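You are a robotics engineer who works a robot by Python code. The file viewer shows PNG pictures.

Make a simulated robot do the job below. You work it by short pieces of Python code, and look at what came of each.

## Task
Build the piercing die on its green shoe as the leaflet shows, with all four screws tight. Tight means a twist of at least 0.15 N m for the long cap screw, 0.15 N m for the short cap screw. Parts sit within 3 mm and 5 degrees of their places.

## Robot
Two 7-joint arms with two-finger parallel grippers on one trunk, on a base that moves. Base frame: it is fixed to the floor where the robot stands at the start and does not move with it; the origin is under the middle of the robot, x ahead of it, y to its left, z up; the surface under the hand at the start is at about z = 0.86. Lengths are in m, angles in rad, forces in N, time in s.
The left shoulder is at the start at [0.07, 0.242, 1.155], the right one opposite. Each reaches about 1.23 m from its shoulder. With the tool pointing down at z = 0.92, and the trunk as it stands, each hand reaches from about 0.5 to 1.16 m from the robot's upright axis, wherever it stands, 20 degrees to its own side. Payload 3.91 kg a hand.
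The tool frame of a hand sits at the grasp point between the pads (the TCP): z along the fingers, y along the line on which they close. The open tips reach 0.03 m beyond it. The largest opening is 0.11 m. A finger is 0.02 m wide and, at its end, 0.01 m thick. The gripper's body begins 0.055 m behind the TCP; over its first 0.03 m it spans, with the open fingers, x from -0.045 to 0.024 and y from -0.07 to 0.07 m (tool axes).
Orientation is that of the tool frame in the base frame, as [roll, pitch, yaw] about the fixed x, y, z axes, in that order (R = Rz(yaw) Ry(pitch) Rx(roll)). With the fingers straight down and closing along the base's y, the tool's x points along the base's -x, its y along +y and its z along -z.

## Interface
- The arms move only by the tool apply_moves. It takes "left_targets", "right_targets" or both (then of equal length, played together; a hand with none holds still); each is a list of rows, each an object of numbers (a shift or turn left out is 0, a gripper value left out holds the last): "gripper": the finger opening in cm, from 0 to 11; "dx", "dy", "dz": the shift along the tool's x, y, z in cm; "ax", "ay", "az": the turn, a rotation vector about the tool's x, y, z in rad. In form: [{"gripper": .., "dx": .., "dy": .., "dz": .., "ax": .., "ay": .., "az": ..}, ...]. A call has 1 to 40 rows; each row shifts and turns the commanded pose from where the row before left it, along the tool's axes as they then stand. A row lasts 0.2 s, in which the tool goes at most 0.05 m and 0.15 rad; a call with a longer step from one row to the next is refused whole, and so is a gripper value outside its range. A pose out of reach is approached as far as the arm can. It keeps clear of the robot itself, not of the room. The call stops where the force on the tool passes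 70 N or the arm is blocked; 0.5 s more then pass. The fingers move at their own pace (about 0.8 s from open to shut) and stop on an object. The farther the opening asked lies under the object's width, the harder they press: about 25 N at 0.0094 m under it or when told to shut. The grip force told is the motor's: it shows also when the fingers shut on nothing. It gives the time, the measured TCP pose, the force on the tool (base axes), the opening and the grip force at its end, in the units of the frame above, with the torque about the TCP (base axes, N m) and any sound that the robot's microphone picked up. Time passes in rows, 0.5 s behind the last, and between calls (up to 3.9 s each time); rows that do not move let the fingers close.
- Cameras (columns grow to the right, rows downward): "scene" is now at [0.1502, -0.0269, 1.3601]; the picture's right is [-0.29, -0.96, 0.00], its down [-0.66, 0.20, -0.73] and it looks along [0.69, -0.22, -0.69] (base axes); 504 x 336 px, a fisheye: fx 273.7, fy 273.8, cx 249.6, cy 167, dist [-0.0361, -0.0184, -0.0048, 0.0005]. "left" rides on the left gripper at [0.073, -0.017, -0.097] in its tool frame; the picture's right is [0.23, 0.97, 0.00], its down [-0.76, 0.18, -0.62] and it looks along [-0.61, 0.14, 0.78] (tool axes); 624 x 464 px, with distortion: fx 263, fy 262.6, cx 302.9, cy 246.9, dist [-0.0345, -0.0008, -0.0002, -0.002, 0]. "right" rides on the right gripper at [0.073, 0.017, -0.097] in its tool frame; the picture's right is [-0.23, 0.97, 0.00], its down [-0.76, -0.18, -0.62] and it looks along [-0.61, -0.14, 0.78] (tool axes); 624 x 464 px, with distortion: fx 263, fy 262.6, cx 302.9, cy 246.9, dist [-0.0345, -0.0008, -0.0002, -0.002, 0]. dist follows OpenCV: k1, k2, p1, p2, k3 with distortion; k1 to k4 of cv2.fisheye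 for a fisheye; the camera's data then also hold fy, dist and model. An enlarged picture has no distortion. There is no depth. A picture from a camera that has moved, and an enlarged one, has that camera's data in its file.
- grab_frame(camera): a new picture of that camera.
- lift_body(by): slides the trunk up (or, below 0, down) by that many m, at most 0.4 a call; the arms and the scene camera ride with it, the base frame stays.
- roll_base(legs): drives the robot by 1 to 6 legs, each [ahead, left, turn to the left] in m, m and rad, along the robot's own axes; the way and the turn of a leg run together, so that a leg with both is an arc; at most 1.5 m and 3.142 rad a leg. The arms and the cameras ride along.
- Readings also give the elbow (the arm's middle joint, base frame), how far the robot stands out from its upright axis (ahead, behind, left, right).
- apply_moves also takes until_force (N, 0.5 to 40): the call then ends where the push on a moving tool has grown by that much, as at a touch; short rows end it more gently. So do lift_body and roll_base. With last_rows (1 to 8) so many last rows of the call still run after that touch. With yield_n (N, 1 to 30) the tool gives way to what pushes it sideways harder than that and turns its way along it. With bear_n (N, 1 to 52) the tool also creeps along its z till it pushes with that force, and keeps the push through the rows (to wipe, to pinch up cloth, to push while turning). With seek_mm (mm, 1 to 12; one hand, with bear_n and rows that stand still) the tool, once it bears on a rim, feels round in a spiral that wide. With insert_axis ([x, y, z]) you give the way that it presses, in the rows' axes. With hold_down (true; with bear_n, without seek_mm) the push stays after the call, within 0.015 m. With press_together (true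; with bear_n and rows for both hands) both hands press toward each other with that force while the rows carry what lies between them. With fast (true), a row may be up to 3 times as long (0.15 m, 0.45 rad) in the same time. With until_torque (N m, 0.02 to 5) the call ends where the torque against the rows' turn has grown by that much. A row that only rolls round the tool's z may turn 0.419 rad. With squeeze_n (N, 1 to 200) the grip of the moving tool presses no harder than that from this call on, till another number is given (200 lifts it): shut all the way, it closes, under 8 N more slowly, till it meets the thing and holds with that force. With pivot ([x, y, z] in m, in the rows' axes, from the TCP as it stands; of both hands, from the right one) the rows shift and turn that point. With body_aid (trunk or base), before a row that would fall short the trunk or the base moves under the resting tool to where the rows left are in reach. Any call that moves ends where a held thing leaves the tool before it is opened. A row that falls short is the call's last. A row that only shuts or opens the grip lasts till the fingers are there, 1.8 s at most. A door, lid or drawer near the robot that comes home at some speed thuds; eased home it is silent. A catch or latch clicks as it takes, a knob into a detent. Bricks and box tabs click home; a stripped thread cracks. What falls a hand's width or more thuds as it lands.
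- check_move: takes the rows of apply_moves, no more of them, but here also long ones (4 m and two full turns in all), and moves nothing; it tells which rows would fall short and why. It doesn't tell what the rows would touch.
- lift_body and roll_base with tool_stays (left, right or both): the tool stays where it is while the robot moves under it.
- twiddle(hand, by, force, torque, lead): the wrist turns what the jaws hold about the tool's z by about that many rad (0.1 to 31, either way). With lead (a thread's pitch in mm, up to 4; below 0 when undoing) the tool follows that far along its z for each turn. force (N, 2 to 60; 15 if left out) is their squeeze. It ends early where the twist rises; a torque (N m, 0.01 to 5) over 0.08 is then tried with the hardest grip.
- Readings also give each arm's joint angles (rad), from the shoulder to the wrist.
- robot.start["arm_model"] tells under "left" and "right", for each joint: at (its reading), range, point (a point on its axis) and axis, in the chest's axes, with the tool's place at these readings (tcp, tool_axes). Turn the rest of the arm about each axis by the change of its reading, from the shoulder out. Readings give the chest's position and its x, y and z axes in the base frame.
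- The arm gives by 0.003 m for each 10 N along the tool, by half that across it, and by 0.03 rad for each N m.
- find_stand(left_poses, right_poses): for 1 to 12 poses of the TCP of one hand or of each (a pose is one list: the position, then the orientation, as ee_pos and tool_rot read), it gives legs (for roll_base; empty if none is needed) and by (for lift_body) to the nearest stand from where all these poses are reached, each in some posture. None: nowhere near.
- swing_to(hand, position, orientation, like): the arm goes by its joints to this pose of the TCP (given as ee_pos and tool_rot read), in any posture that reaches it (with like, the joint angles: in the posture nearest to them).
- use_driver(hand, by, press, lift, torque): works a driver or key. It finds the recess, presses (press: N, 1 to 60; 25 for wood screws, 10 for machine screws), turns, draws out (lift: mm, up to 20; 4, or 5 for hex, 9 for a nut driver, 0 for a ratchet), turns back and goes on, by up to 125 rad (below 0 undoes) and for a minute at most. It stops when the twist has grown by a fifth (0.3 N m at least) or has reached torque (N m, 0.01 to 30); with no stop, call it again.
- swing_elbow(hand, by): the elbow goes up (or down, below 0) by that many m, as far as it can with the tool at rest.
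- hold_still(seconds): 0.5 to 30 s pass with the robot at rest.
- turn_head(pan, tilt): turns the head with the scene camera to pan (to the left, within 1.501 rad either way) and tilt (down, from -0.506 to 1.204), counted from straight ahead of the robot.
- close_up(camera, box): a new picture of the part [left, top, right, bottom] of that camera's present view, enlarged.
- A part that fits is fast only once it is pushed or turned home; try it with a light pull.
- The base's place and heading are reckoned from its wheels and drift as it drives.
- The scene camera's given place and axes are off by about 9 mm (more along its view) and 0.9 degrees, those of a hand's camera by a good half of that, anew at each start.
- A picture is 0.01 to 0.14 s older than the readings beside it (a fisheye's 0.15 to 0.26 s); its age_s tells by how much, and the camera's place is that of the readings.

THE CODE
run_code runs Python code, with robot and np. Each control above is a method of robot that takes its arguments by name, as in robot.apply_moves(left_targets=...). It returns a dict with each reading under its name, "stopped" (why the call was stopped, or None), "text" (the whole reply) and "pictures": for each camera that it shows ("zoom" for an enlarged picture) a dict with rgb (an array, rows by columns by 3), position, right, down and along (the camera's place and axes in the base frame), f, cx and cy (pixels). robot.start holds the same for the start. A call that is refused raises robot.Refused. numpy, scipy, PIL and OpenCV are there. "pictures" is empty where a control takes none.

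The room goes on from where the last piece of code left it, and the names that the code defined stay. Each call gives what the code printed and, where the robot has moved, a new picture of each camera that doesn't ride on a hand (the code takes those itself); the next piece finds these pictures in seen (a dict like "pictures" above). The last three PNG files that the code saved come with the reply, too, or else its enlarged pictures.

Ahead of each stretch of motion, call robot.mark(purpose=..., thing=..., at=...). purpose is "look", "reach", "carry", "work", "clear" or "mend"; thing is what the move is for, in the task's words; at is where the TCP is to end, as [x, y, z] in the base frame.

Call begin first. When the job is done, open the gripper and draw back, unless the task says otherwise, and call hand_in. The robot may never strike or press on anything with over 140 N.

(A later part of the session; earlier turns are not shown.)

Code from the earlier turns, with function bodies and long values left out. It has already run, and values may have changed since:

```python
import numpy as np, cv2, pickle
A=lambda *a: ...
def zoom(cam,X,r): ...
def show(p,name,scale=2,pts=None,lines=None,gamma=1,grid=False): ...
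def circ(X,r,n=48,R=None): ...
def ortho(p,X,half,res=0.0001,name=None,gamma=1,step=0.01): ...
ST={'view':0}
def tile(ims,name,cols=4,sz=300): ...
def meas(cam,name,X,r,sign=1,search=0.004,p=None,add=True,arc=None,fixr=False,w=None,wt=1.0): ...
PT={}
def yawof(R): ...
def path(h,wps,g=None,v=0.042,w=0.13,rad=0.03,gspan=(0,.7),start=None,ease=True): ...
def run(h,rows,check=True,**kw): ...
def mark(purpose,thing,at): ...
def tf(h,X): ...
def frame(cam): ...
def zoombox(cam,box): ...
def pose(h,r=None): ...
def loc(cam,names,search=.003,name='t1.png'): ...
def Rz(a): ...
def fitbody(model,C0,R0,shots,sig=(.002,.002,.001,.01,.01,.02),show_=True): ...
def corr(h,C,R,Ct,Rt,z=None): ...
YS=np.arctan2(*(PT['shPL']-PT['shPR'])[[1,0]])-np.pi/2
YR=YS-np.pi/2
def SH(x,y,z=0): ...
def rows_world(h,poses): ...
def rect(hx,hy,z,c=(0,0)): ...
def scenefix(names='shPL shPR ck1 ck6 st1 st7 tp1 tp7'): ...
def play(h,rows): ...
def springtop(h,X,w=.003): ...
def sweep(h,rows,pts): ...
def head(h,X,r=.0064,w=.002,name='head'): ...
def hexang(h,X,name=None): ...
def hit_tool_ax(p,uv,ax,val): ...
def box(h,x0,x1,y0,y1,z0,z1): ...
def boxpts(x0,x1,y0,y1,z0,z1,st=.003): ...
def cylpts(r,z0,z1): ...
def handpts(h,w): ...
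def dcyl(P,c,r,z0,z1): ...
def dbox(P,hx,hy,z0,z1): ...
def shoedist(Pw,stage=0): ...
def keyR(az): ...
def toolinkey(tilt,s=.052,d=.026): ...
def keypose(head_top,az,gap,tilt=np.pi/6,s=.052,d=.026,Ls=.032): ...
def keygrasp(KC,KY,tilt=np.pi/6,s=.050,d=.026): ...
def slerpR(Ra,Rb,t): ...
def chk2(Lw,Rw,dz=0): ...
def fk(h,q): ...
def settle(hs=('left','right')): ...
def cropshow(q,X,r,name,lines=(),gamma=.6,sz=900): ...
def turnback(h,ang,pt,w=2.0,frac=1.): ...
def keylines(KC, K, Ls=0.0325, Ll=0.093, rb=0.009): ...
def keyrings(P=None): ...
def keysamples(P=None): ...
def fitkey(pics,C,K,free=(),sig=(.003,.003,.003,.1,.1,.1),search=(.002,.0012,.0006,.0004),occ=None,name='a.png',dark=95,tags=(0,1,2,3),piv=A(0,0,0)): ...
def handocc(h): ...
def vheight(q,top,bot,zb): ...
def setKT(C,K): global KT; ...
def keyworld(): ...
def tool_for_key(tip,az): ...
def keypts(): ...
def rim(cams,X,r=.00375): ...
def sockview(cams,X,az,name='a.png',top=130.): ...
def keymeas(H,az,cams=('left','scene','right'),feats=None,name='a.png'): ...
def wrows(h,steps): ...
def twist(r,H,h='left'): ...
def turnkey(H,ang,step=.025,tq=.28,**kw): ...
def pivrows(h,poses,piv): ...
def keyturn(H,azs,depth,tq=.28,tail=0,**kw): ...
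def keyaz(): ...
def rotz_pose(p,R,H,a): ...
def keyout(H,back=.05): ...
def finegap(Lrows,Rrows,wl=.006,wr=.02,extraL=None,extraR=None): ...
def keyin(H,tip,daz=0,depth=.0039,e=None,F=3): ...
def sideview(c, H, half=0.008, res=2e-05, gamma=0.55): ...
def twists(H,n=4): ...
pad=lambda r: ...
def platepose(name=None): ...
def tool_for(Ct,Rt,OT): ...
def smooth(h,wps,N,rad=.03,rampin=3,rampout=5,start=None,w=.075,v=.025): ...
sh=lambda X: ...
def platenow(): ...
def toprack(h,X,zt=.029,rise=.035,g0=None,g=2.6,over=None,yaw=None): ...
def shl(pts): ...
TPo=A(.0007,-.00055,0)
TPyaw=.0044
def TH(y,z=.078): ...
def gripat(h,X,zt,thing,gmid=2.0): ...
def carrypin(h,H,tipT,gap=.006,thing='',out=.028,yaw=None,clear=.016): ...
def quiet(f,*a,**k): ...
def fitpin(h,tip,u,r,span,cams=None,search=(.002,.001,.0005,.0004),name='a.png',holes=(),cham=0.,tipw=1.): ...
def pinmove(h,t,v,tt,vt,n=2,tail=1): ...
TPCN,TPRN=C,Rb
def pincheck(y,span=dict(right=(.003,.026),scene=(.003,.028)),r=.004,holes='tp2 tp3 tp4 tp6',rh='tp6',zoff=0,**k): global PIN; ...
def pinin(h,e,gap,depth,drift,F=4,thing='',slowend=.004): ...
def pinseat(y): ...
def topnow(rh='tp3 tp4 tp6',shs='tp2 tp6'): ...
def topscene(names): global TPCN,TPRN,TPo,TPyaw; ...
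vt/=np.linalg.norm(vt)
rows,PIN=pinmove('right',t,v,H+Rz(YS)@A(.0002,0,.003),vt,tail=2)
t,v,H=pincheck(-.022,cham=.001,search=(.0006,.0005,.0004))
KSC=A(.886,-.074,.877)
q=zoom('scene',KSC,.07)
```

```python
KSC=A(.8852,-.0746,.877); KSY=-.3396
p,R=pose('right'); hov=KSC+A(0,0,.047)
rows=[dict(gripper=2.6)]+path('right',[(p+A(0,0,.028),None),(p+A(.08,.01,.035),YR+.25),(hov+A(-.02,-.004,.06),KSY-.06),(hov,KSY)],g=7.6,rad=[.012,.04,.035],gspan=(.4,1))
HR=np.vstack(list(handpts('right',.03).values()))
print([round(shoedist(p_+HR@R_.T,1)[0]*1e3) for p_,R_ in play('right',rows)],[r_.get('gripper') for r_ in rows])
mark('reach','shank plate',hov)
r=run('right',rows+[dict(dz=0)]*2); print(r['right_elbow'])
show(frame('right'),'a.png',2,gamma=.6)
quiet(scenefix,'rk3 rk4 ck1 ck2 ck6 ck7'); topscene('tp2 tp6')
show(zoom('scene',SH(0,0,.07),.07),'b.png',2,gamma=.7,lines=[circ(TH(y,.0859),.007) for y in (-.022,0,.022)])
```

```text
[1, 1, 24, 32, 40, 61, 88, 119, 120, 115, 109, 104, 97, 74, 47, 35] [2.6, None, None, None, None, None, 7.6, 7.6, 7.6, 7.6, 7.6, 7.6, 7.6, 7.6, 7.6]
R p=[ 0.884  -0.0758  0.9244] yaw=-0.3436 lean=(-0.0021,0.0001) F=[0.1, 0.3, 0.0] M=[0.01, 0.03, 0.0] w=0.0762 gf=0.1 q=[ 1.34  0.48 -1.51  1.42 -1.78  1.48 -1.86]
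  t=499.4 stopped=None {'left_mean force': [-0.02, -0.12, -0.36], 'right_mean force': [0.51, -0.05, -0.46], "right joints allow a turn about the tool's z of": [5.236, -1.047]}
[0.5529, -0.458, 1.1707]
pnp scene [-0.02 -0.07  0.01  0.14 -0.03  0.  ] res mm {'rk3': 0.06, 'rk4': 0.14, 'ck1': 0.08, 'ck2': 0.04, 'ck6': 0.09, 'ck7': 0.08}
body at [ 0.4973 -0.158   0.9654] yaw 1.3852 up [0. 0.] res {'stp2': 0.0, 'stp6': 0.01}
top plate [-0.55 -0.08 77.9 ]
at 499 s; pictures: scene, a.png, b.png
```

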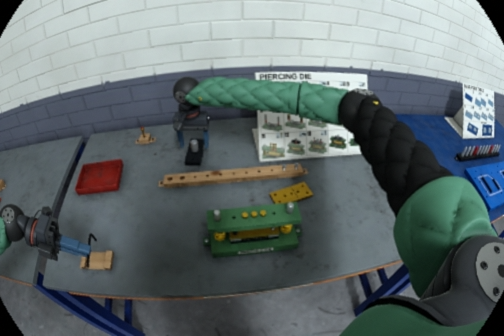

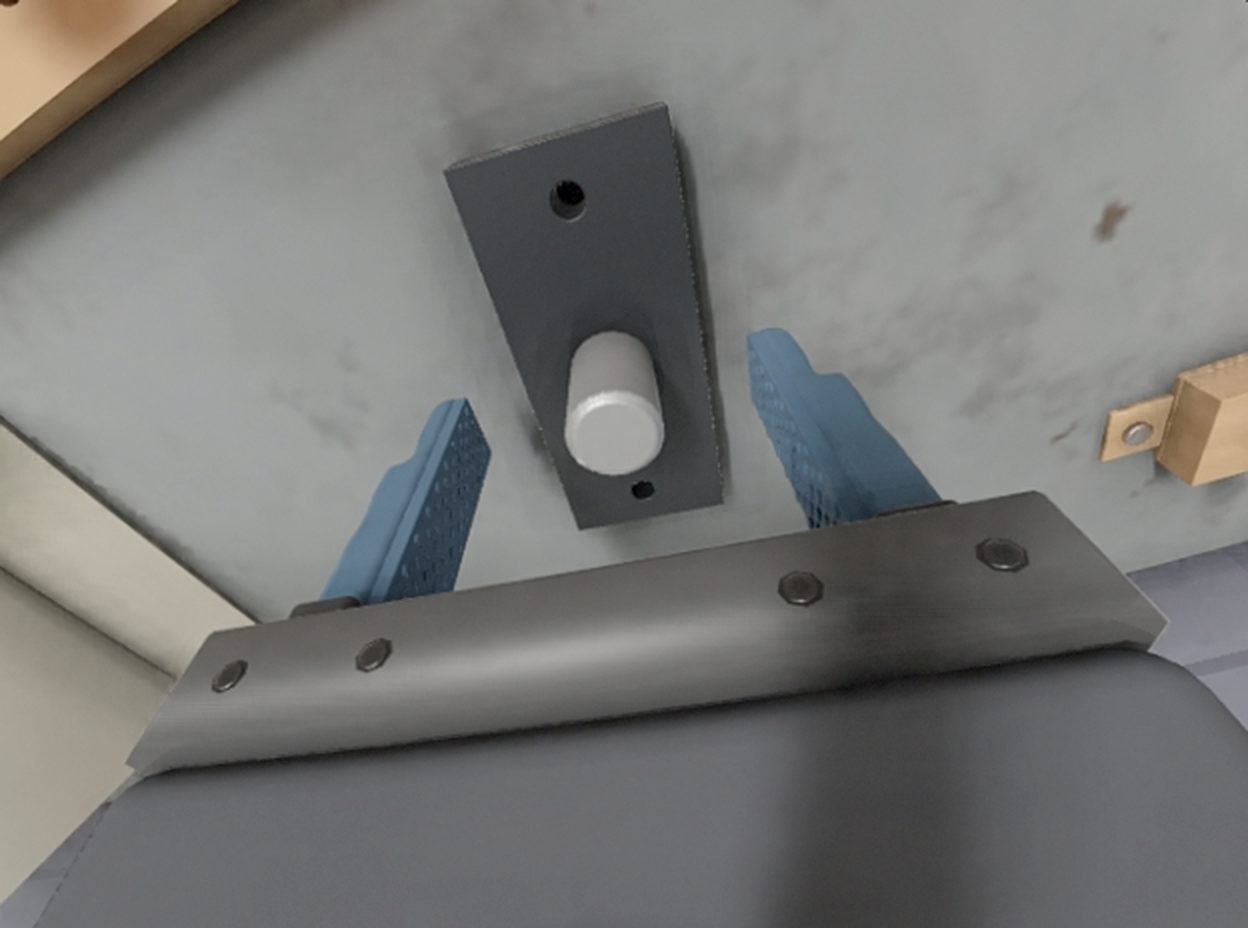

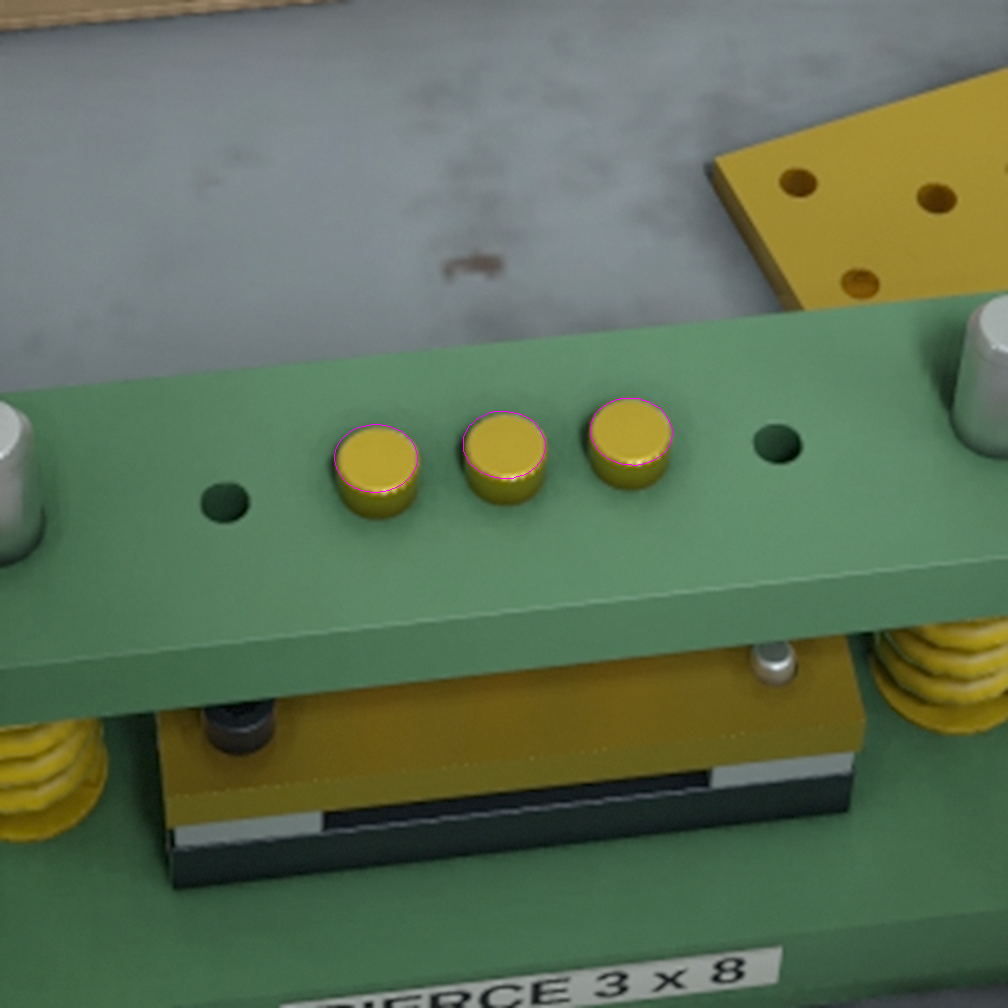

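View /workdir/lib2.py

```text
     1	
     2	def addobs(p,name,X=None,uv=None,w=1.0):
     3	    if uv is None: uv=proj(p,X)[0]
     4	    global OBS
     5	    OBS[:]=[o for o in OBS if not(o['cam']==p['cam'] and o['view']==p['view'] and o['name']==name)]
     6	    OBS.append(dict(cam=p['cam'],view=p['view'],pos=np.array(p['position']),R=camR(p),name=name,xy=norm_xy(p,uv)[0],w=w))
     7	    if name not in PT and X is not None: PT[name]=np.array(X,float)
     8	def tile(ims,name,cols=4,sz=300):
     9	    rows=(len(ims)+cols-1)//cols; T=Image.new('RGB',(min(cols,len(ims))*sz,rows*sz))
    10	    for i,im in enumerate(ims): T.paste(im.resize((sz,sz),Image.LANCZOS),((i%cols)*sz,(i//cols)*sz))
    11	    T.save(name)
    12	def crop(p,X,r,circs=(),label='',gamma=.8,sz=300):
    13	    c,R=campose(p); uv=proj(p,X)[0]; h=np.linalg.norm(proj(p,np.array(X)+r*R[:,0])[0]-uv)
    14	    s=sz/(2*h); M=np.array([[s,0,sz/2-s*uv[0]],[0,s,sz/2-s*uv[1]]])
    15	    a=cv2.warpAffine(np.asarray(p['rgb']).astype(np.uint8),M,(sz,sz),flags=cv2.INTER_CUBIC)
    16	    im=Image.fromarray((255*(a/255.)**gamma).astype(np.uint8)); d=ImageDraw.Draw(im)
    17	    for C in circs:
    18	        for u,v in proj(p,C)*s+M[:,2]: d.ellipse([u-.6,v-.6,u+.6,v+.6],fill=(255,0,0))
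    19	    d.text((3,3),label,fill=(255,255,0)); return im
    20	def meas(cam,name,X,r,sign=1,search=0.004,p=None,add=True,arc=None,fixr=False,w=None,wt=1.0):
    21	    p=p or zoom(cam,X,max(0.02,2.5*r+search))
    22	    X1=findcirc(p,np.array(X,float),r,search,sign or 1) if search else np.array(X,float)
    23	    o=fitcirc(p,X1,r,sign=sign,arc=arc,fixr=fixr,w=w)
    24	    if o is None: print(name,'no fit'); return None
    25	    X2,r2,e=o
    26	    IMS.append(crop(p,X2,2.2*r,[circ(X2,r2,24)],'%s %s'%(cam,name)))
    27	    print('%-6s %-8s'%(cam,name),X2,'d=%.2f e=%.3f'%(r2*2000,e), 'vs PT',((X2-PT[name])*1000).round(2) if name in PT else '')
    28	    if add: addobs(p,name,X2,w=wt)
    29	    return X2
    30	
```

View /workdir/lib7.py

```text
     1	
     2	def pnp(cam,verbose=True):
     3	    """correct this view's camera pose against the fixed map"""
     4	    v=ST['view']; O=[o for o in OBS if o['cam']==cam and o['view']==v]
     5	    if not O: print('no obs'); return
     6	    X=np.array([PT[o['name']] for o in O]); D0=np.array([np.r_[o['xy'],1] for o in O]); D0/=np.linalg.norm(D0,axis=1)[:,None]
     7	    W=np.array([o['w'] for o in O])/.0005; P0,R0=O[0]['pos'],O[0]['R']
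     8	    def res(x,full=False):
     9	        d=CAL[cam]+x; Y=(X-(P0+R0@d[:3]))@(R0@Rot.from_rotvec(d[3:]).as_matrix()); n=np.linalg.norm(Y,axis=1); E=Y/n[:,None]-D0
    10	        if full: return np.linalg.norm(E,axis=1)*n*1000
    11	        e=(E*W[:,None]).ravel(); return np.r_[np.sign(e)*np.sqrt(8*(np.sqrt(1+e*e/4)-1)),x/np.array(VSIG[cam])]
    12	    o=least_squares(res,np.zeros(6),x_scale=1e-3); VD[(cam,v)]=o.x
    13	    if verbose: print('pnp',cam,(o.x*1000).round(2),'res mm',dict(zip([q['name'] for q in O],res(o.x,True).round(2).tolist())))
    14	def loc(cam,names,search=.003,name='t1.png'):
    15	    many(cam,names,search); pnp(cam)
    16	    if name and IMS: tile(IMS,name,8,150)
    17	    IMS.clear()
    18	
```

View /workdir/lib8.py

```text
     1	
     2	def Rz(a): return Rot.from_euler('z',a).as_matrix()
     3	def fitbody(model,C0,R0,shots,sig=(.002,.002,.001,.01,.01,.02),show_=True):
     4	    """model: name->(xyz in body, radius); shots: [(cam,names,sign,search,w)] ; returns centre, rotation"""
     5	    ob=[]
     6	    for cam,names,sign,search,w in shots:
     7	        for n in names.split():
     8	            X=C0+R0@A(*model[n][0]); r=model[n][1]
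     9	            try:
    10	                p=zoom(cam,X,max(.02,2.5*r+search)); X1=findcirc(p,X,r,search,sign or 1) if search else X
    11	                X2,r2,e=fitcirc(p,X1,r,sign=sign,w=w)
    12	            except Exception as ex: print(n,'unseen'); continue
    13	            ok=e<(.2 if cam=='scene' else .11) and abs(r2/r-1)<.1
    14	            IMS.append(crop(p,X2,2*r,[circ(X2,r2,24)],'%s %s d=%.1f e=%.2f %s'%(cam[0],n,r2*2e3,e,'' if ok else 'REJ')))
    15	            if ok: c,_=campose(p); d=X2-c; ob.append((cam,n,c,d/np.linalg.norm(d),.0002 if cam=='scene' else .0001))
    16	    def res(x,full=False):
    17	        R=Rot.from_rotvec(x[3:]).as_matrix()@R0; out=[]
    18	        for cam,n,c,d,s in ob:
    19	            Y=C0+x[:3]+R@A(*model[n][0])-c; E=Y-d*(Y@d); out.append(np.linalg.norm(E)*1000 if full else E/s)
    20	        return out if full else np.r_[np.ravel(out),x/np.array(sig)]
    21	    o=least_squares(res,np.zeros(6),x_scale=1e-3,loss='soft_l1',f_scale=2)
    22	    C=C0+o.x[:3]; R=Rot.from_rotvec(o.x[3:]).as_matrix()@R0
    23	    print('body at',C,'yaw %.4f'%np.arctan2(R[1,0],R[0,0]),'up',(R[:2,2]*1000).round(1),'res',{c[0][0]+c[1]:round(float(e),2) for c,e in zip(ob,res(o.x,True))})
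    24	    if show_ and IMS: tile(IMS,'t2.png',7,170)
    25	    IMS.clear(); return C,R
    26	def corr(h,C,R,Ct,Rt,z=None):
    27	    """tool pose that takes the held body from (C,R) to (Ct,Rt)"""
    28	    p,Rh=pose(h); D=Rt@R.T; return Ct+D@(p-C),D@Rh
    29	def insert2(h,pt,Rt,gap,depth,F=5,slow=.002,fast=.005,pre=1,**kw):
    30	    """go to tool pose (pt,Rt) (same height), then straight down by gap+depth"""
    31	    p,R=pose(h); rows=[]; sl=Slerp([0,1],Rot.from_matrix([R,Rt])); d0=min(.001,max(gap,0)/4); pa,Ra=p,R
    32	    for i in range(pre):
    33	        t=(i+1)/pre; q=p+(pt-A(0,0,d0)-p)*t; R1=sl(t).as_matrix(); rows.append(mkrow(pa,Ra,q,R1)); pa,Ra=q,R1
    34	    for rest,st in ((gap-d0+.002,slow),(depth-.002,fast)):
    35	        n=int(np.ceil(rest/st))
    36	        for i in range(n): q=pa-A(0,0,rest/n); rows.append(mkrow(pa,Ra,q,Ra)); pa=q
    37	    print('shift mm',((pt-p)*1000).round(2),'turn mrad',(Rot.from_matrix(Rt@R.T).as_rotvec()*1000).round(1))
    38	    return run(h,rows,until_force=F,**kw)
    39	
```

```python
f=frame('right'); show(f,'r.png',1.6,gamma=.7)
f=frame('scene'); show(f,'s.png',2,gamma=.8)
print(sorted(PT))
print(pose('right'), ST['last']['right_joint angles'])
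```

```text
['bu1', 'bu2', 'bu3', 'ck1', 'ck2', 'ck3', 'ck4', 'ck5', 'ck6', 'ck7', 'ddB1', 'ddB2', 'ddB3', 'ddBL', 'ddBR', 'ddC1', 'ddC2', 'ddC3', 'ddFL', 'ddFR', 'diBL', 'diC1', 'diC2', 'diC3', 'diFL', 'dw1', 'dw2', 'hL1', 'hL2', 'hS1', 'hS2', 'kh1', 'po1', 'po2', 'pu1', 'pu2', 'pu3', 'rk1', 'rk2', 'rk3', 'rk4', 'rk5', 'rk6', 'sL1', 'sL2', 'sR1', 'sR2', 'shBL', 'shBR', 'shC1', 'shC2', 'shC3', 'shFL', 'shFR', 'shPL', 'shPR', 'spr1', 'spr2', 'ssBL', 'ssBR', 'ssC1', 'ssC2', 'ssC3', 'ssFL', 'ssFR', 'st1', 'st2', 'st3', 'st4', 'st5', 'st6', 'st7', 'tb1', 'tp1', 'tp2', 'tp3', 'tp4', 'tp5', 'tp6', 'tp7']
(array([ 0.8843, -0.0757,  0.9247]), array([[-0.942 ,  0.3356, -0.0028],
       [ 0.3356,  0.942 ,  0.0005],
       [ 0.0028, -0.0005, -1.    ]])) [1.335, 0.478, -1.513, 1.419, -1.775, 1.482, -1.855]
at 499 s; pictures: r.png, s.png
```

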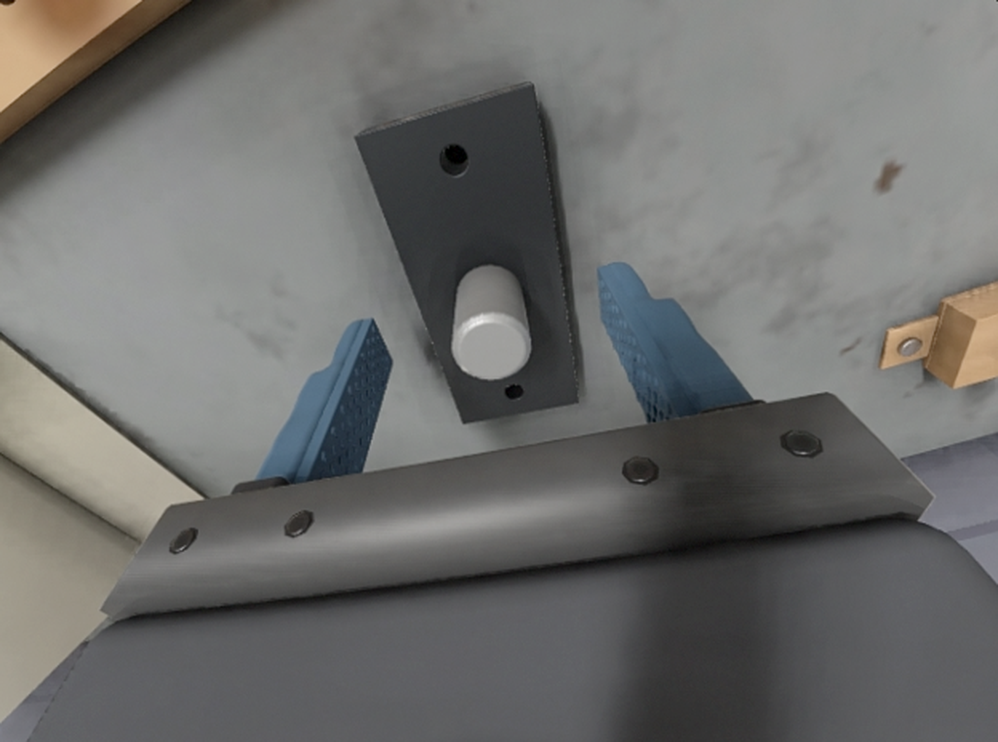

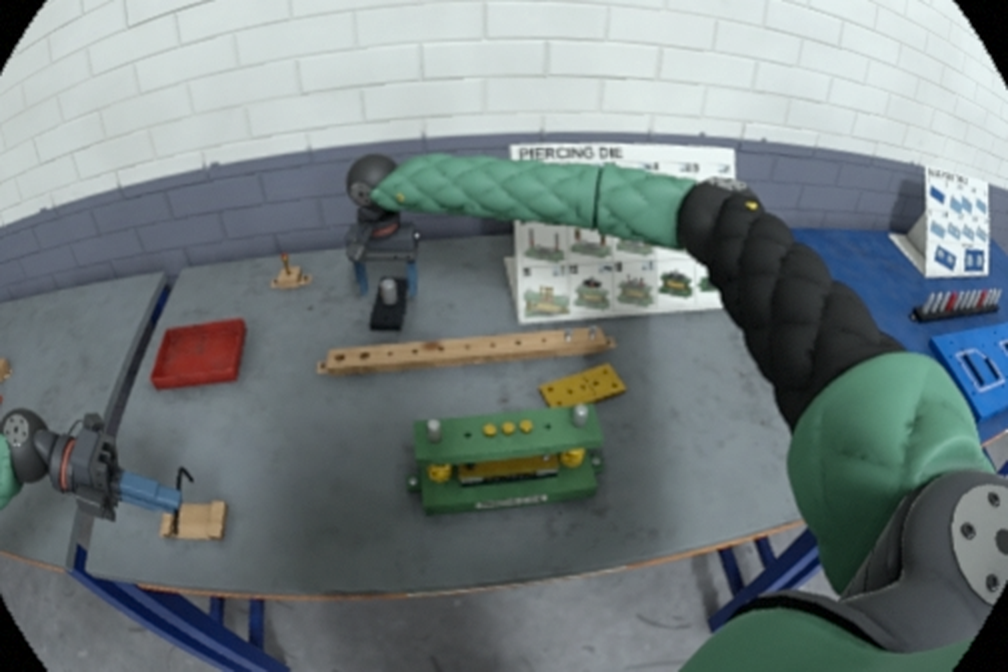

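```python
KM={'k1':((-.048,0,0),.0046),'k2':((.048,0,0),.0046),'ks':((0,0,.036),.0110)}
print(KSC,KSY)
quiet(scenefix,'rk1 rk2 rk3 rk4 ck1 ck2 ck6 ck7')
C,Rb=fitbody(KM,np.array(KSC),Rz(KSY),[('right','k1 k2',1,.004,None),('scene','k1',1,.003,None)],sig=(.004,.004,.001,.003,.003,.05))
print(tf('right',C)*1000)
z=zoom('right',C,.08); 
def klines(C,R): return [C+np.array(rect(.062,.028,0))@R.T, C+np.array(rect(.062,.028,-.018))@R.T, circ(C+R@A(0,0,.036),.0125,R=R),circ(C,.0125,R=R),circ(C+R@A(.048,0,0),.0046,R=R),circ(C+R@A(-.048,0,0),.0046,R=R)]
show(z,'a.png',1.5,lines=klines(C,Rb),gamma=.6)
z=zoom('scene',C,.08); show(z,'b.png',1.5,lines=klines(C,Rb),gamma=.6)
```

```text
[ 0.8852 -0.0746  0.877 ] -0.3396
pnp scene [-0.01 -0.07  0.02  0.14 -0.03  0.01] res mm {'rk1': 0.07, 'rk2': 0.01, 'rk3': 0.07, 'rk4': 0.13, 'ck1': 0.09, 'ck2': 0.03, 'ck6': 0.1, 'ck7': 0.03}
body at [ 0.8849 -0.075   0.877 ] yaw -0.3401 up [ 2.3 -0.8] res {'rk1': 0.11, 'rk2': 0.04, 'sk1': 0.56}
[-0.4668  0.8974 47.6563]
at 499 s; pictures: t2.png, a.png, b.png
```

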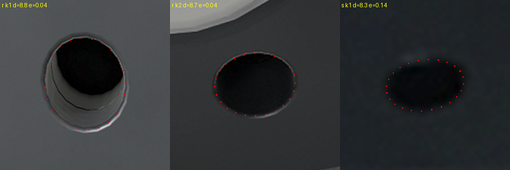

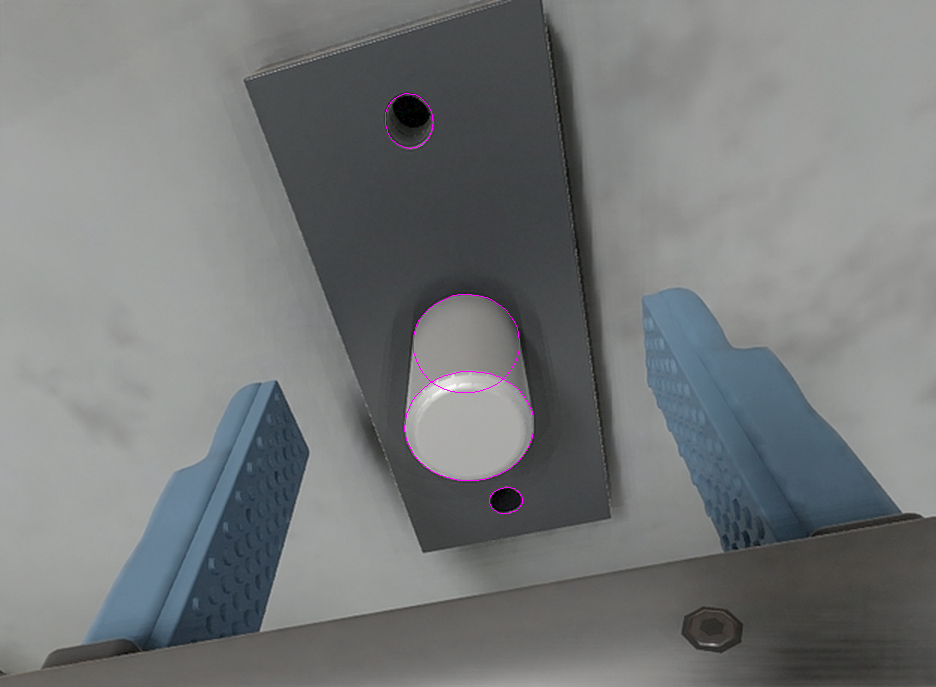

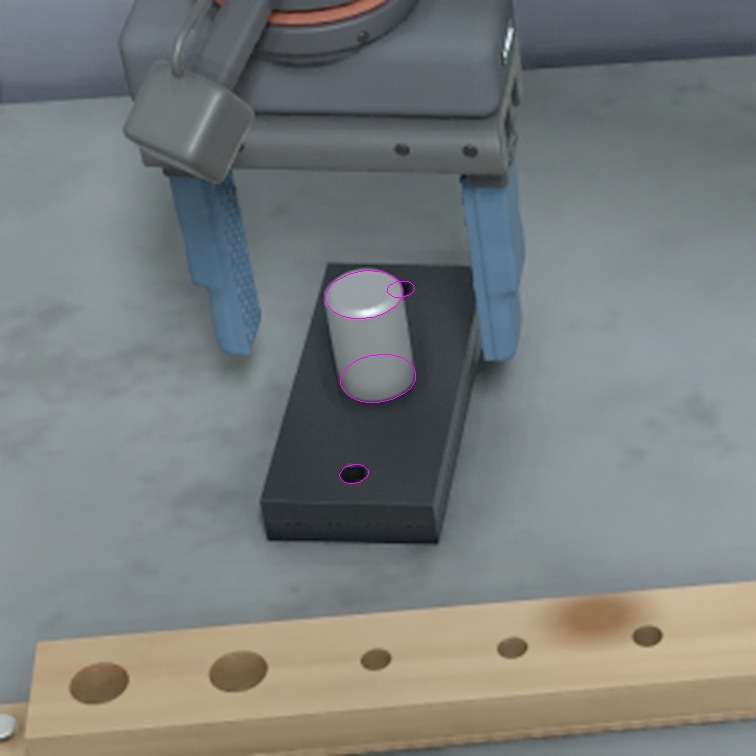

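```python
KSC,KSR=C,Rb; KSY=np.arctan2(Rb[1,0],Rb[0,0])
q=KSC+A(0,0,.0148); mark('reach','shank plate',q)
rows=path('right',[(q,KSY)],g=6.6,v=.016,gspan=(0,1))+[dict(dz=0),dict(gripper=0.)]
r=run('right',rows,squeeze_n=200)
print(tf('right',KSC)*1000)
C,Rb=fitbody(KM,KSC,Rz(KSY),[('right','k1',1,.004,None),('scene','k1',1,.003,None)],sig=(.004,.004,.001,.003,.003,.005))
f=frame('right'); show(f,'a.png',1.5,lines=klines(C,Rb),gamma=.6)
```

```text
R p=[ 0.8858 -0.0744  0.8907] yaw=-0.3386 lean=(0.0029,-0.0069) F=[-0.1, -2.1, 2.6] M=[0.07, -0.06, 0.01] w=0.0560 gf=25.2 q=[ 1.31  0.47 -1.53  1.39 -1.8   1.45 -1.87]
  t=501.4 stopped=None {'left_mean force': [0.04, -0.02, 0.06], 'right_mean force': [0.1, -1.16, 0.94], "right joints allow a turn about the tool's z of": [5.411, -1.047]}
[ 0.9071 -0.7012 14.5594]
body at [ 0.8857 -0.0746  0.8763] yaw -0.3402 up [-0.3  0.1] res {'rk1': 0.07, 'sk1': 0.38}
at 501 s; pictures: scene, t2.png, a.png
```

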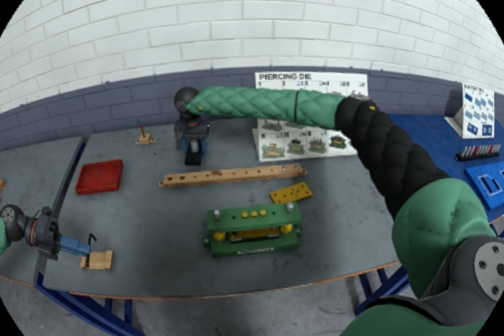

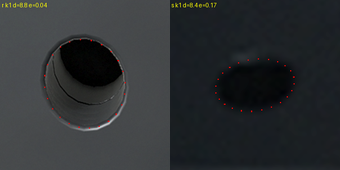

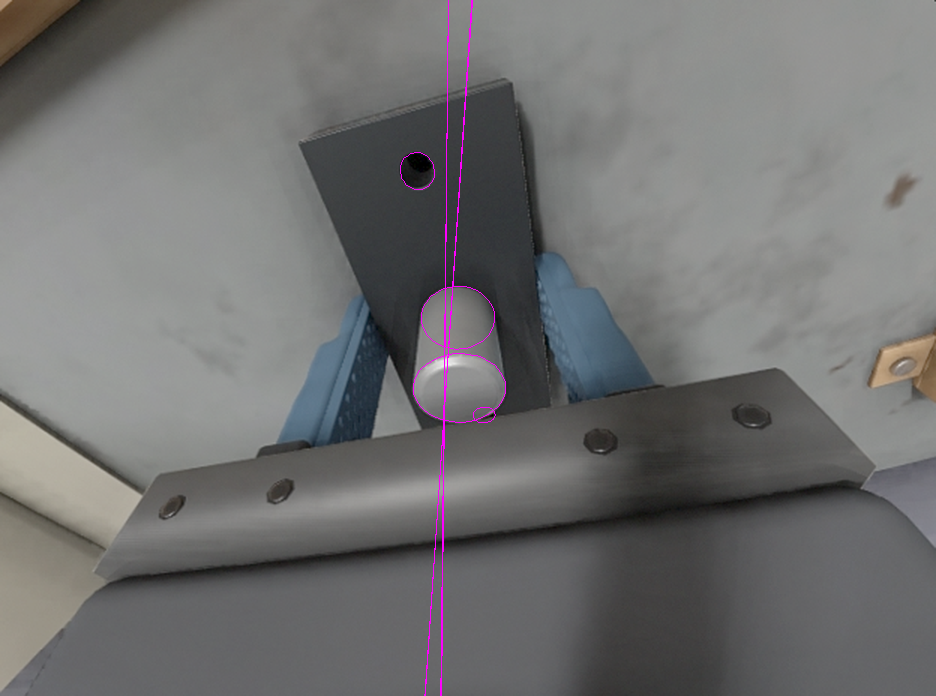

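```python
def rectL(hx,hy,z): return np.array([[hx,hy,z],[-hx,hy,z],[-hx,-hy,z],[hx,-hy,z],[hx,hy,z]])
def dens(L,n=12): return np.vstack([np.linspace(a,b,n) for a,b in zip(L[:-1],L[1:])])
def klines(C,R): return [C+dens(rectL(.062,.028,0))@R.T, circ(C+R@A(0,0,.036),.0125,R=R),circ(C,.0125,R=R),circ(C+R@A(.048,0,0),.0046,R=R),circ(C+R@A(-.048,0,0),.0046,R=R)]
p,R=pose('right'); KST=(R.T@(C-p),R.T@Rb); print(KST[0]*1000)
X=C; z=zoom('right',C-Rb[:,0]*.02,.06); show(z,'a.png',1.5,lines=klines(C,Rb),gamma=.6)
quiet(scenefix,'rk1 rk2 rk3 rk4 ck1 ck2 ck6 ck7'); print('before',TPo*1000,TPyaw); topscene('tp2 tp6'); print(TPyaw)
KRt=Rz(YR+TPyaw); KCt=TPCN+A(0,0,.018)
hov,Rh=tool_for(KCt+A(0,0,.0125),KRt,KST); print(hov,yawof(Rh))
u=hov-p; u[2]=0; u/=np.linalg.norm(u)
wps=[(p+A(0,0,.035),R),(A(*(p+u*.09)[:2],1.01),slerpR(R,Rh,.25)),(A(*(hov-u*.07)[:2],1.047),Rh),(A(hov[0],hov[1],1.04),Rh),(hov,Rh)]
rows=smooth('right',wps,None,rad=[.025,.05,.03,.02],v=.03,w=.1)
print(len(rows)); print(robot.check_move(right_targets=rows)['text'])
Pp=np.vstack([boxpts(-.062,.062,-.028,.028,-.018,0)])@KST[1].T+KST[0]
PL=play('right',rows); print([(round(shoedist(q+Pp@S.T,1)[0]*1000),shoedist(q+Pp@S.T,1)[1]) for q,S in PL[-14:]])
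HPt=np.vstack(list(handpts('right',.056).values())); print([(round(shoedist(q+HPt@S.T,1)[0]*1000)) for q,S in PL[-14:]])
print([round((q+Pp@S.T)[:,2].min(),3) for q,S in PL])
```

```text
[ 0.2989 -0.0339 15.2453]
pnp scene [ 0.01 -0.07 -0.    0.14  0.02  0.  ] res mm {'rk1': 0.05, 'rk2': 0.03, 'rk3': 0.13, 'rk4': 0.17, 'ck1': 0.03, 'ck2': 0.08, 'ck6': 0.08, 'ck7': 0.03}
before [-0.5474 -0.0848  0.    ] 0.0025473829660467295
body at [ 0.4974 -0.158   0.9654] yaw 1.3854 up [0. 0.] res {'stp2': 0.01, 'stp6': 0.01}
top plate [-0.46 -0.04 77.9 ]
0.0027368114099257657
[ 0.4975 -0.1582  1.0111] -1.7529380343888892
24
every row is in reach
[(117, 'top'), (102, 'top'), (88, 'top'), (76, 'top'), (65, 'top'), (56, 'top'), (48, 'postL'), (36, 'postL'), (20, 'postL'), (18, 'postL'), (20, 'postL'), (17, 'postR'), (17, 'postR'), (12, 'top')]
[134, 123, 104, 87, 72, 59, 52, 50, 49, 47, 43, 30, 20, 15]
[np.float64(0.858), np.float64(0.865), np.float64(0.88), np.float64(0.899), np.float64(0.919), np.float64(0.938), np.float64(0.957), np.float64(0.971), np.float64(0.978), np.float64(0.983), np.float64(0.987), np.float64(0.99), np.float64(0.993), np.float64(0.997), np.float64(1.0), np.float64(1.003), np.float64(1.007), np.float64(1.01), np.float64(1.012), np.float64(1.011), np.float64(1.009), np.float64(1.005), np.float64(0.992), np.float64(0.983), np.float64(0.978)]
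at 501 s; pictures: scene, a.png
```

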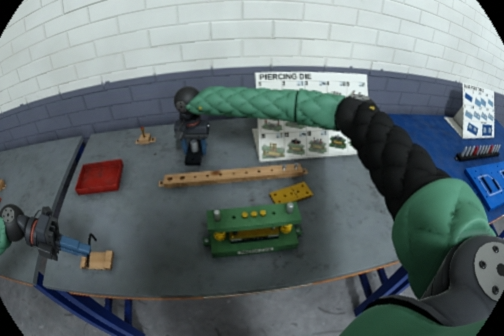

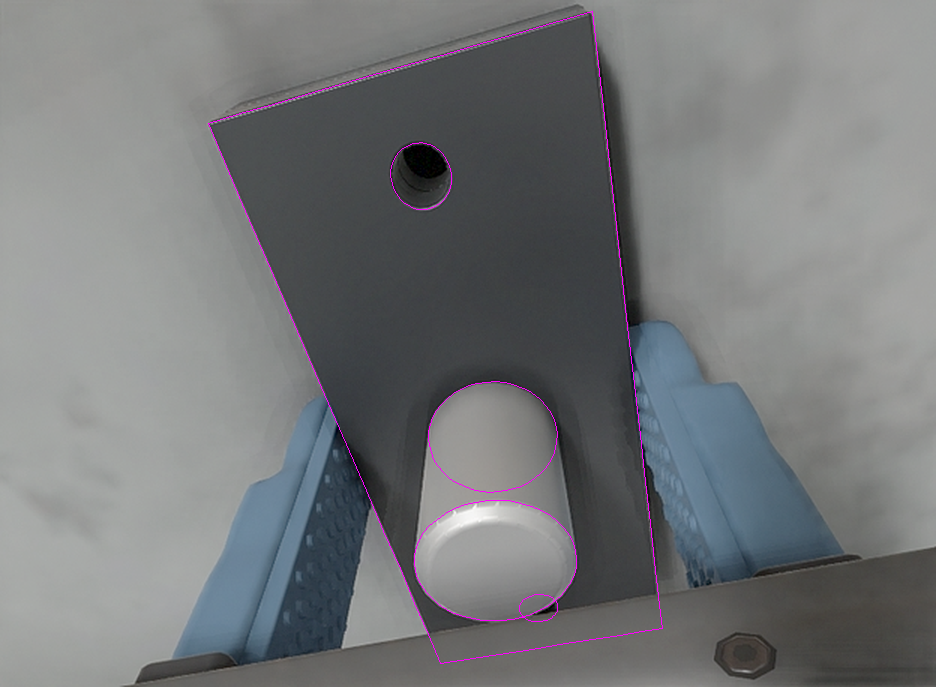

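```python
mark('carry','shank plate',hov)
r=run('right',rows+[dict(dz=0)]*2)
quiet(loc,'right','ck1 ck2 ck3 ck6 ck7 rk3 rk4',name=None); quiet(scenefix,'rk1 rk2 rk3 rk4 ck1 ck2 ck6 ck7')
p,R=pose('right'); C0=p+R@KST[0]; R0=R@KST[1]; print(sh(C0))
z=frame('right'); show(z,'a.png',1.6,lines=klines(C0,R0),gamma=.6)
z=zoom('scene',C0,.1); show(z,'b.png',1.6,lines=klines(C0,R0),gamma=.6)
```

```text
R p=[ 0.4982 -0.1577  1.0087] yaw=-1.7546 lean=(-0.0072,-0.0027) F=[-0.4, -0.4, -10.7] M=[-0.02, 0.02, 0.0] w=0.0560 gf=24.9 q=[ 1.25  0.92 -1.43  2.42 -1.79  1.64  0.09]
  t=506.7 stopped=None {'left_mean force': [-0.65, 0.14, -0.15], 'right_mean force': [-0.04, -0.3, -10.96], "right joints allow a turn about the tool's z of": [2.967, -3.142]}
pnp right [-0.08 -0.18 -0.32  0.44  0.52 -0.39] res mm {'ck3': 0.06, 'ck6': 0.01, 'ck7': 0.04, 'rk4': 0.05}
pnp scene [ 0.   -0.05  0.01  0.1   0.    0.  ] res mm {'rk1': 0.08, 'rk2': 0.04, 'rk3': 0.08, 'rk4': 0.11, 'ck1': 0.01, 'ck2': 0.03, 'ck6': 0.05, 'ck7': 0.04}
[ -0.454    0.8725 107.0425]
at 507 s; pictures: scene, a.png, b.png
```

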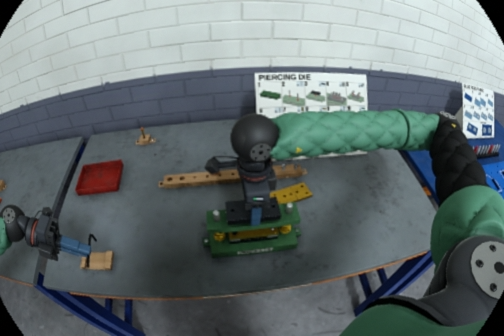

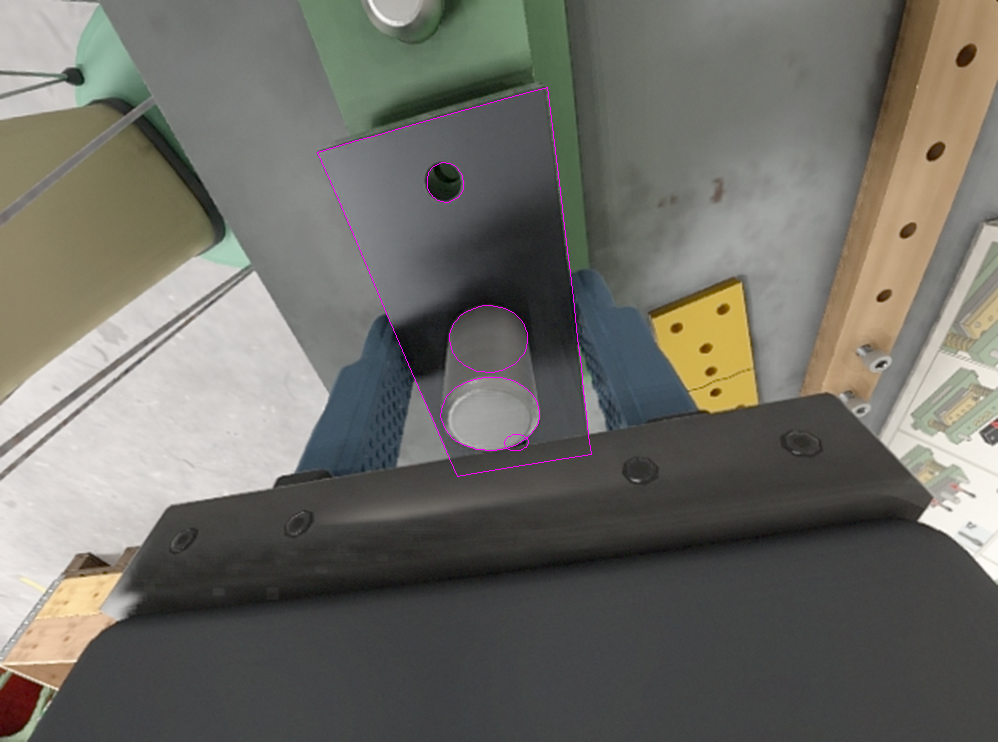

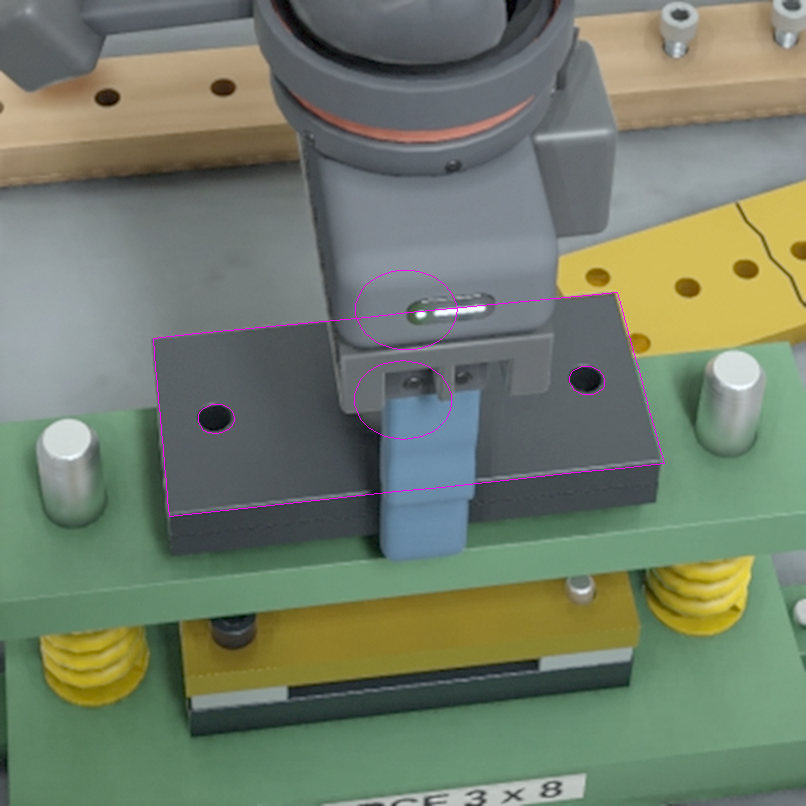

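```python
KM={'k1':((-.048,0,0),.0044),'k2':((.048,0,0),.0044)}
C,Rb=fitbody(KM,C0,R0,[('right','k1',1,.002,None),('scene','k1 k2',1,.002,None)],sig=(.002,.002,.0006,.004,.004,.02))
print('shank plate',sh(C).round(2),'yaw rel top plate mrad',(np.arctan2(Rb[1,0],Rb[0,0])-YR-TPyaw)*1e3,'up',(Rb[:,2]@Rz(YS))*1e3)
for s in (-1,1): print('hole',sh(C+Rb@A(s*.048,0,0)).round(2),'bottom',sh(C+Rb@A(s*.048,0,-.018)).round(2),'top plate',sh(TH(-s*.048)).round(2))
X=C+Rb@A(-.048,0,0); cropshow(zoom('right',X,.015),X,.009,'a.png',[circ(X,.0044,R=Rb),circ(X-Rb[:,2]*.018,.0044,R=Rb),circ(TH(.048),.0043)],sz=700)
```

```text
body at [ 0.4976 -0.1567  0.9951] yaw -1.7530 up [ 1.3 -2.9] res {'rk1': 0.02, 'sk1': 0.1, 'sk2': 0.02}
shank plate [ -0.51   1.22 107.63] yaw rel top plate mrad 3.162870777977833 up [  1.7763  -2.5914 999.9951]
hole [ -0.79  49.22 107.75] bottom [-0.83 49.27 89.75] top plate [-0.59 47.96 78.  ]
hole [ -0.23 -46.78 107.5 ] bottom [ -0.26 -46.73  89.5 ] top plate [ -0.33 -48.04  78.  ]
at 507 s; pictures: t2.png, a.png
```

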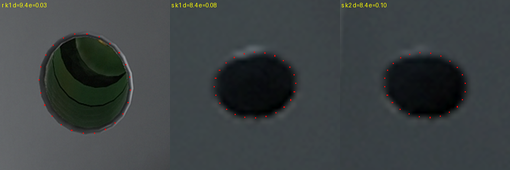

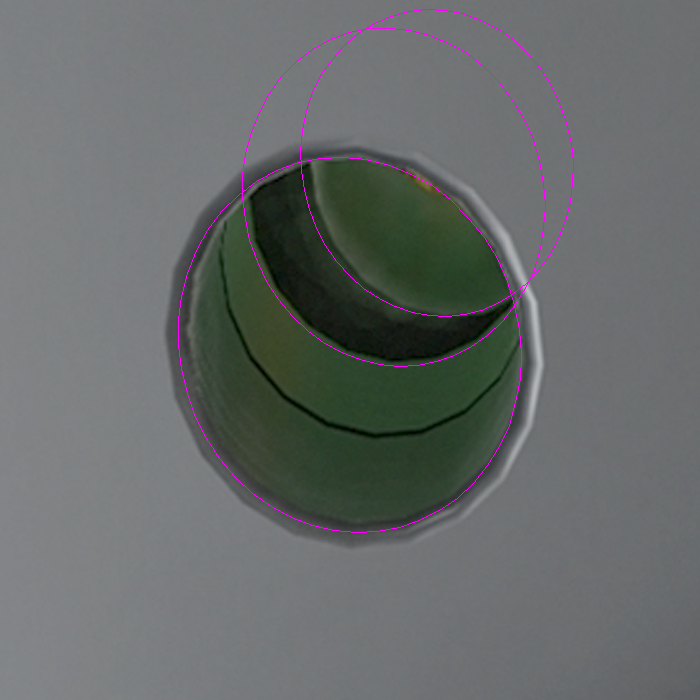

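```python
pt,Rt=corr('right',C,Rb,TPCN+A(0,0,C[2]-TPCN[2]),Rz(YR+TPyaw))
p,R=pose('right'); KST=(R.T@(C-p),R.T@Rb)
zs=[.0003,.001,.0023,.0036,.0049,.0064,.008,.0094,.0100]
P=[(pt-A(0,0,z),Rt) for z in zs]
rows=rows_world('right',P)+[dict(dz=0)]
mark('carry','shank plate',P[-1][0])
r=run('right',rows,until_force=5)
def shanknow(name='a.png'):
    global KST
    quiet(loc,'right','ck1 ck2 ck3 ck6 ck7 rk3 rk4',name=None); quiet(scenefix,'rk1 rk2 rk3 rk4 ck1 ck2 ck6 ck7')
    p,R=pose('right'); C0=p+R@KST[0]; R0=R@KST[1]
    C,Rb=fitbody(KM,C0,R0,[('right','k1',1,.002,None),('scene','k1 k2',1,.002,None)],sig=(.002,.002,.0006,.004,.004,.02),show_=False)
    print('shank plate',sh(C).round(2),'yaw rel top plate mrad %.1f'%((np.arctan2(Rb[1,0],Rb[0,0])-YR-TPyaw)*1e3),'up',((Rb[:,2]@Rz(YS))*1e3).round(1),'in tool',(R.T@(C-p)*1e3).round(2))
    for s in (-1,1): print('hole bottom - top plate hole',(sh(C+Rb@A(s*.048,0,-.018))-sh(TH(-s*.048))).round(2))
    X=C+Rb@A(-.048,0,0); im1=cropshow(zoom('right',X,.015),X,.009,None,[circ(X,.0043,R=Rb),circ(X-Rb[:,2]*.018,.0043,R=Rb),circ(TH(.048),.0043)],sz=700)[0]
    im2=cropshow(zoom('scene',C,.11),C,.11,None,[],sz=700)[0]; tile([im1,im2],name,2,700)
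    return C,Rb
C,Rb=shanknow()
```

```text
R p=[ 0.4978 -0.1591  1.    ] yaw=-1.7536 lean=(0.0008,-0.0042) F=[0.4, 0.5, -10.5] M=[-0.02, 0.0, 0.01] w=0.0560 gf=24.8 q=[ 1.23  0.92 -1.44  2.42 -1.82  1.63  0.09]
  t=509.0 stopped=None {"right joints allow a turn about the tool's z of": [2.967, -3.142]}
pnp right [-0.19 -0.08 -0.01 -0.29 -0.21 -0.25] res mm {'ck3': 0.11, 'ck6': 0.03, 'ck7': 0.06, 'rk4': 0.02}
pnp scene [ 0.02 -0.03  0.    0.06  0.04  0.  ] res mm {'rk1': 0.05, 'rk2': 0.03, 'rk4': 0.13, 'ck1': 0.03, 'ck2': 0.07, 'ck6': 0.02, 'ck7': 0.05}
body at [ 0.4977 -0.1584  0.9861] yaw -1.7504 up [-5.9 -3.4] res {'rk1': 0.3, 'sk1': 0.6, 'sk2': 0.57}
shank plate [-0.1  -0.38 98.62] yaw rel top plate mrad 5.8 up [  -5.2   -4.5 1000. ] in tool [ 0.96 -0.01 14.64]
hole bottom - top plate hole [ 0.18 -0.27  2.83]
hole bottom - top plate hole [ 0.73 -0.26  2.41]
at 509 s; pictures: scene, a.png
```

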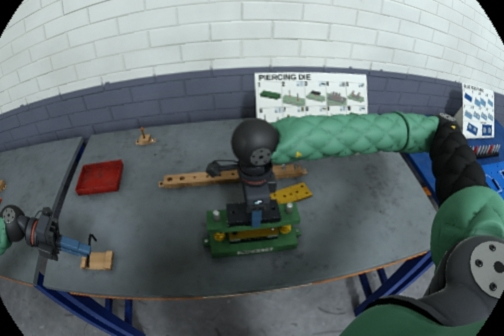

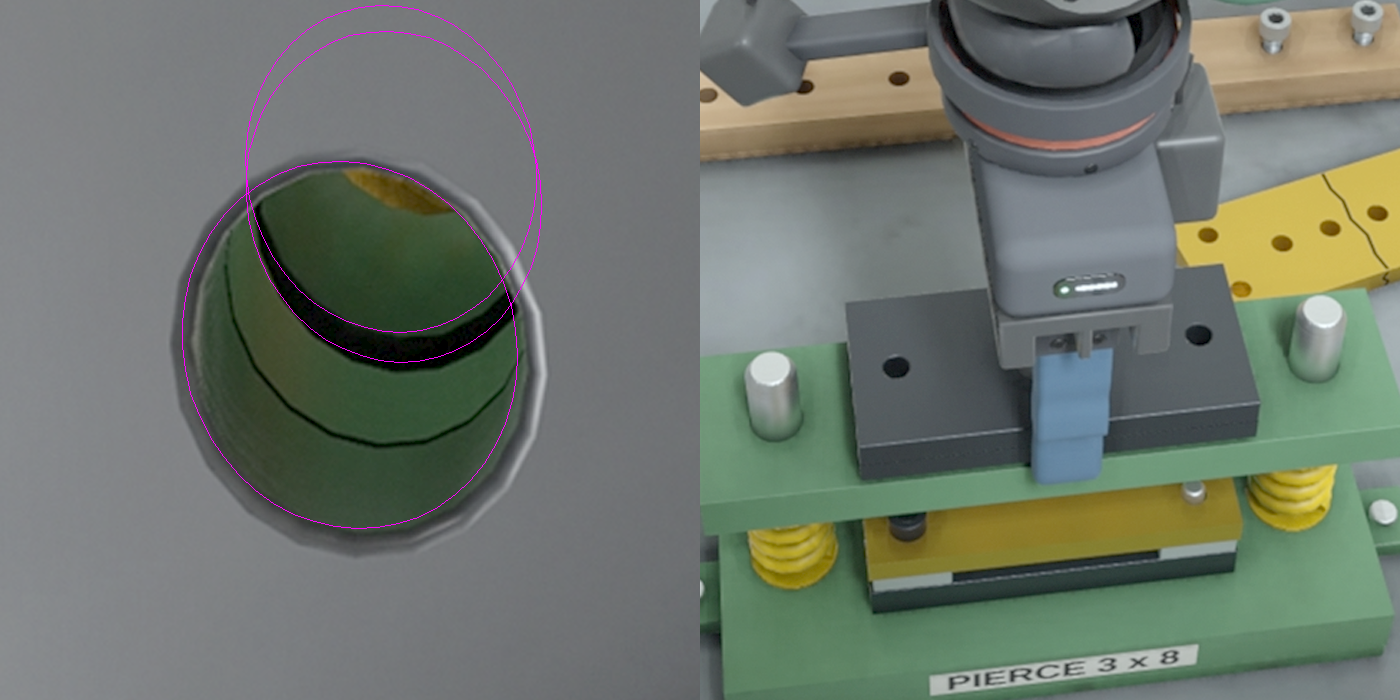

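```python
KST0=(A(.0003,0,.0152),KST[1])
quiet(loc,'right','ck1 ck2 ck3 ck6 ck7 rk3 rk4',name=None); quiet(scenefix,'rk1 rk2 rk3 rk4 ck1 ck2 ck6 ck7')
p,R=pose('right'); C0=p+R@KST[0]; R0=R@KST[1]; print(sh(C0),KST[0])
C,Rb=fitbody(KM,C0,R0,[('right','k1',1,.002,None),('scene','k1 k2',1,.002,None)],sig=(.002,.002,.0006,.004,.004,.02),show_=True)
print('shank plate',sh(C).round(2),'yaw rel top plate mrad %.1f'%((np.arctan2(Rb[1,0],Rb[0,0])-YR-TPyaw)*1e3),'up',((Rb[:,2]@Rz(YS))*1e3).round(1),'in tool',(R.T@(C-p)*1e3).round(2))
for s in (-1,1): print('hole bottom - top plate hole',(sh(C+Rb@A(s*.048,0,-.018))-sh(TH(-s*.048))).round(2))
z=zoom('scene',C,.075); show(z,'b.png',2,lines=klines(C,Rb)[:1]+klines(C,Rb)[3:],gamma=.6)
z=zoom('right',C-Rb[:,0]*.03,.05); show(z,'a.png',1.6,lines=klines(C,Rb),gamma=.6)
```

```text
pnp right [-0.18 -0.08 -0.01 -0.17 -0.24 -0.07] res mm {'ck3': 0.11, 'ck6': 0.04, 'ck7': 0.06, 'rk4': 0.01}
pnp scene [ 0.02 -0.03  0.    0.06  0.04  0.  ] res mm {'rk1': 0.06, 'rk2': 0.03, 'rk4': 0.12, 'ck1': 0.01, 'ck2': 0.06, 'ck6': 0.01, 'ck7': 0.08}
[-0.1709 -0.6882 98.6024] [ 0.0006 -0.0001  0.0147]
body at [ 0.4977 -0.1584  0.9861] yaw -1.7505 up [-6.  -3.4] res {'rk1': 0.3, 'sk1': 0.65, 'sk2': 0.53}
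shank plate [-0.09 -0.37 98.62] yaw rel top plate mrad 5.7 up [  -5.3   -4.5 1000. ] in tool [ 0.96 -0.01 14.64]
hole bottom - top plate hole [ 0.2  -0.26  2.84]
hole bottom - top plate hole [ 0.74 -0.25  2.41]
at 509 s; pictures: t2.png, b.png, a.png
```

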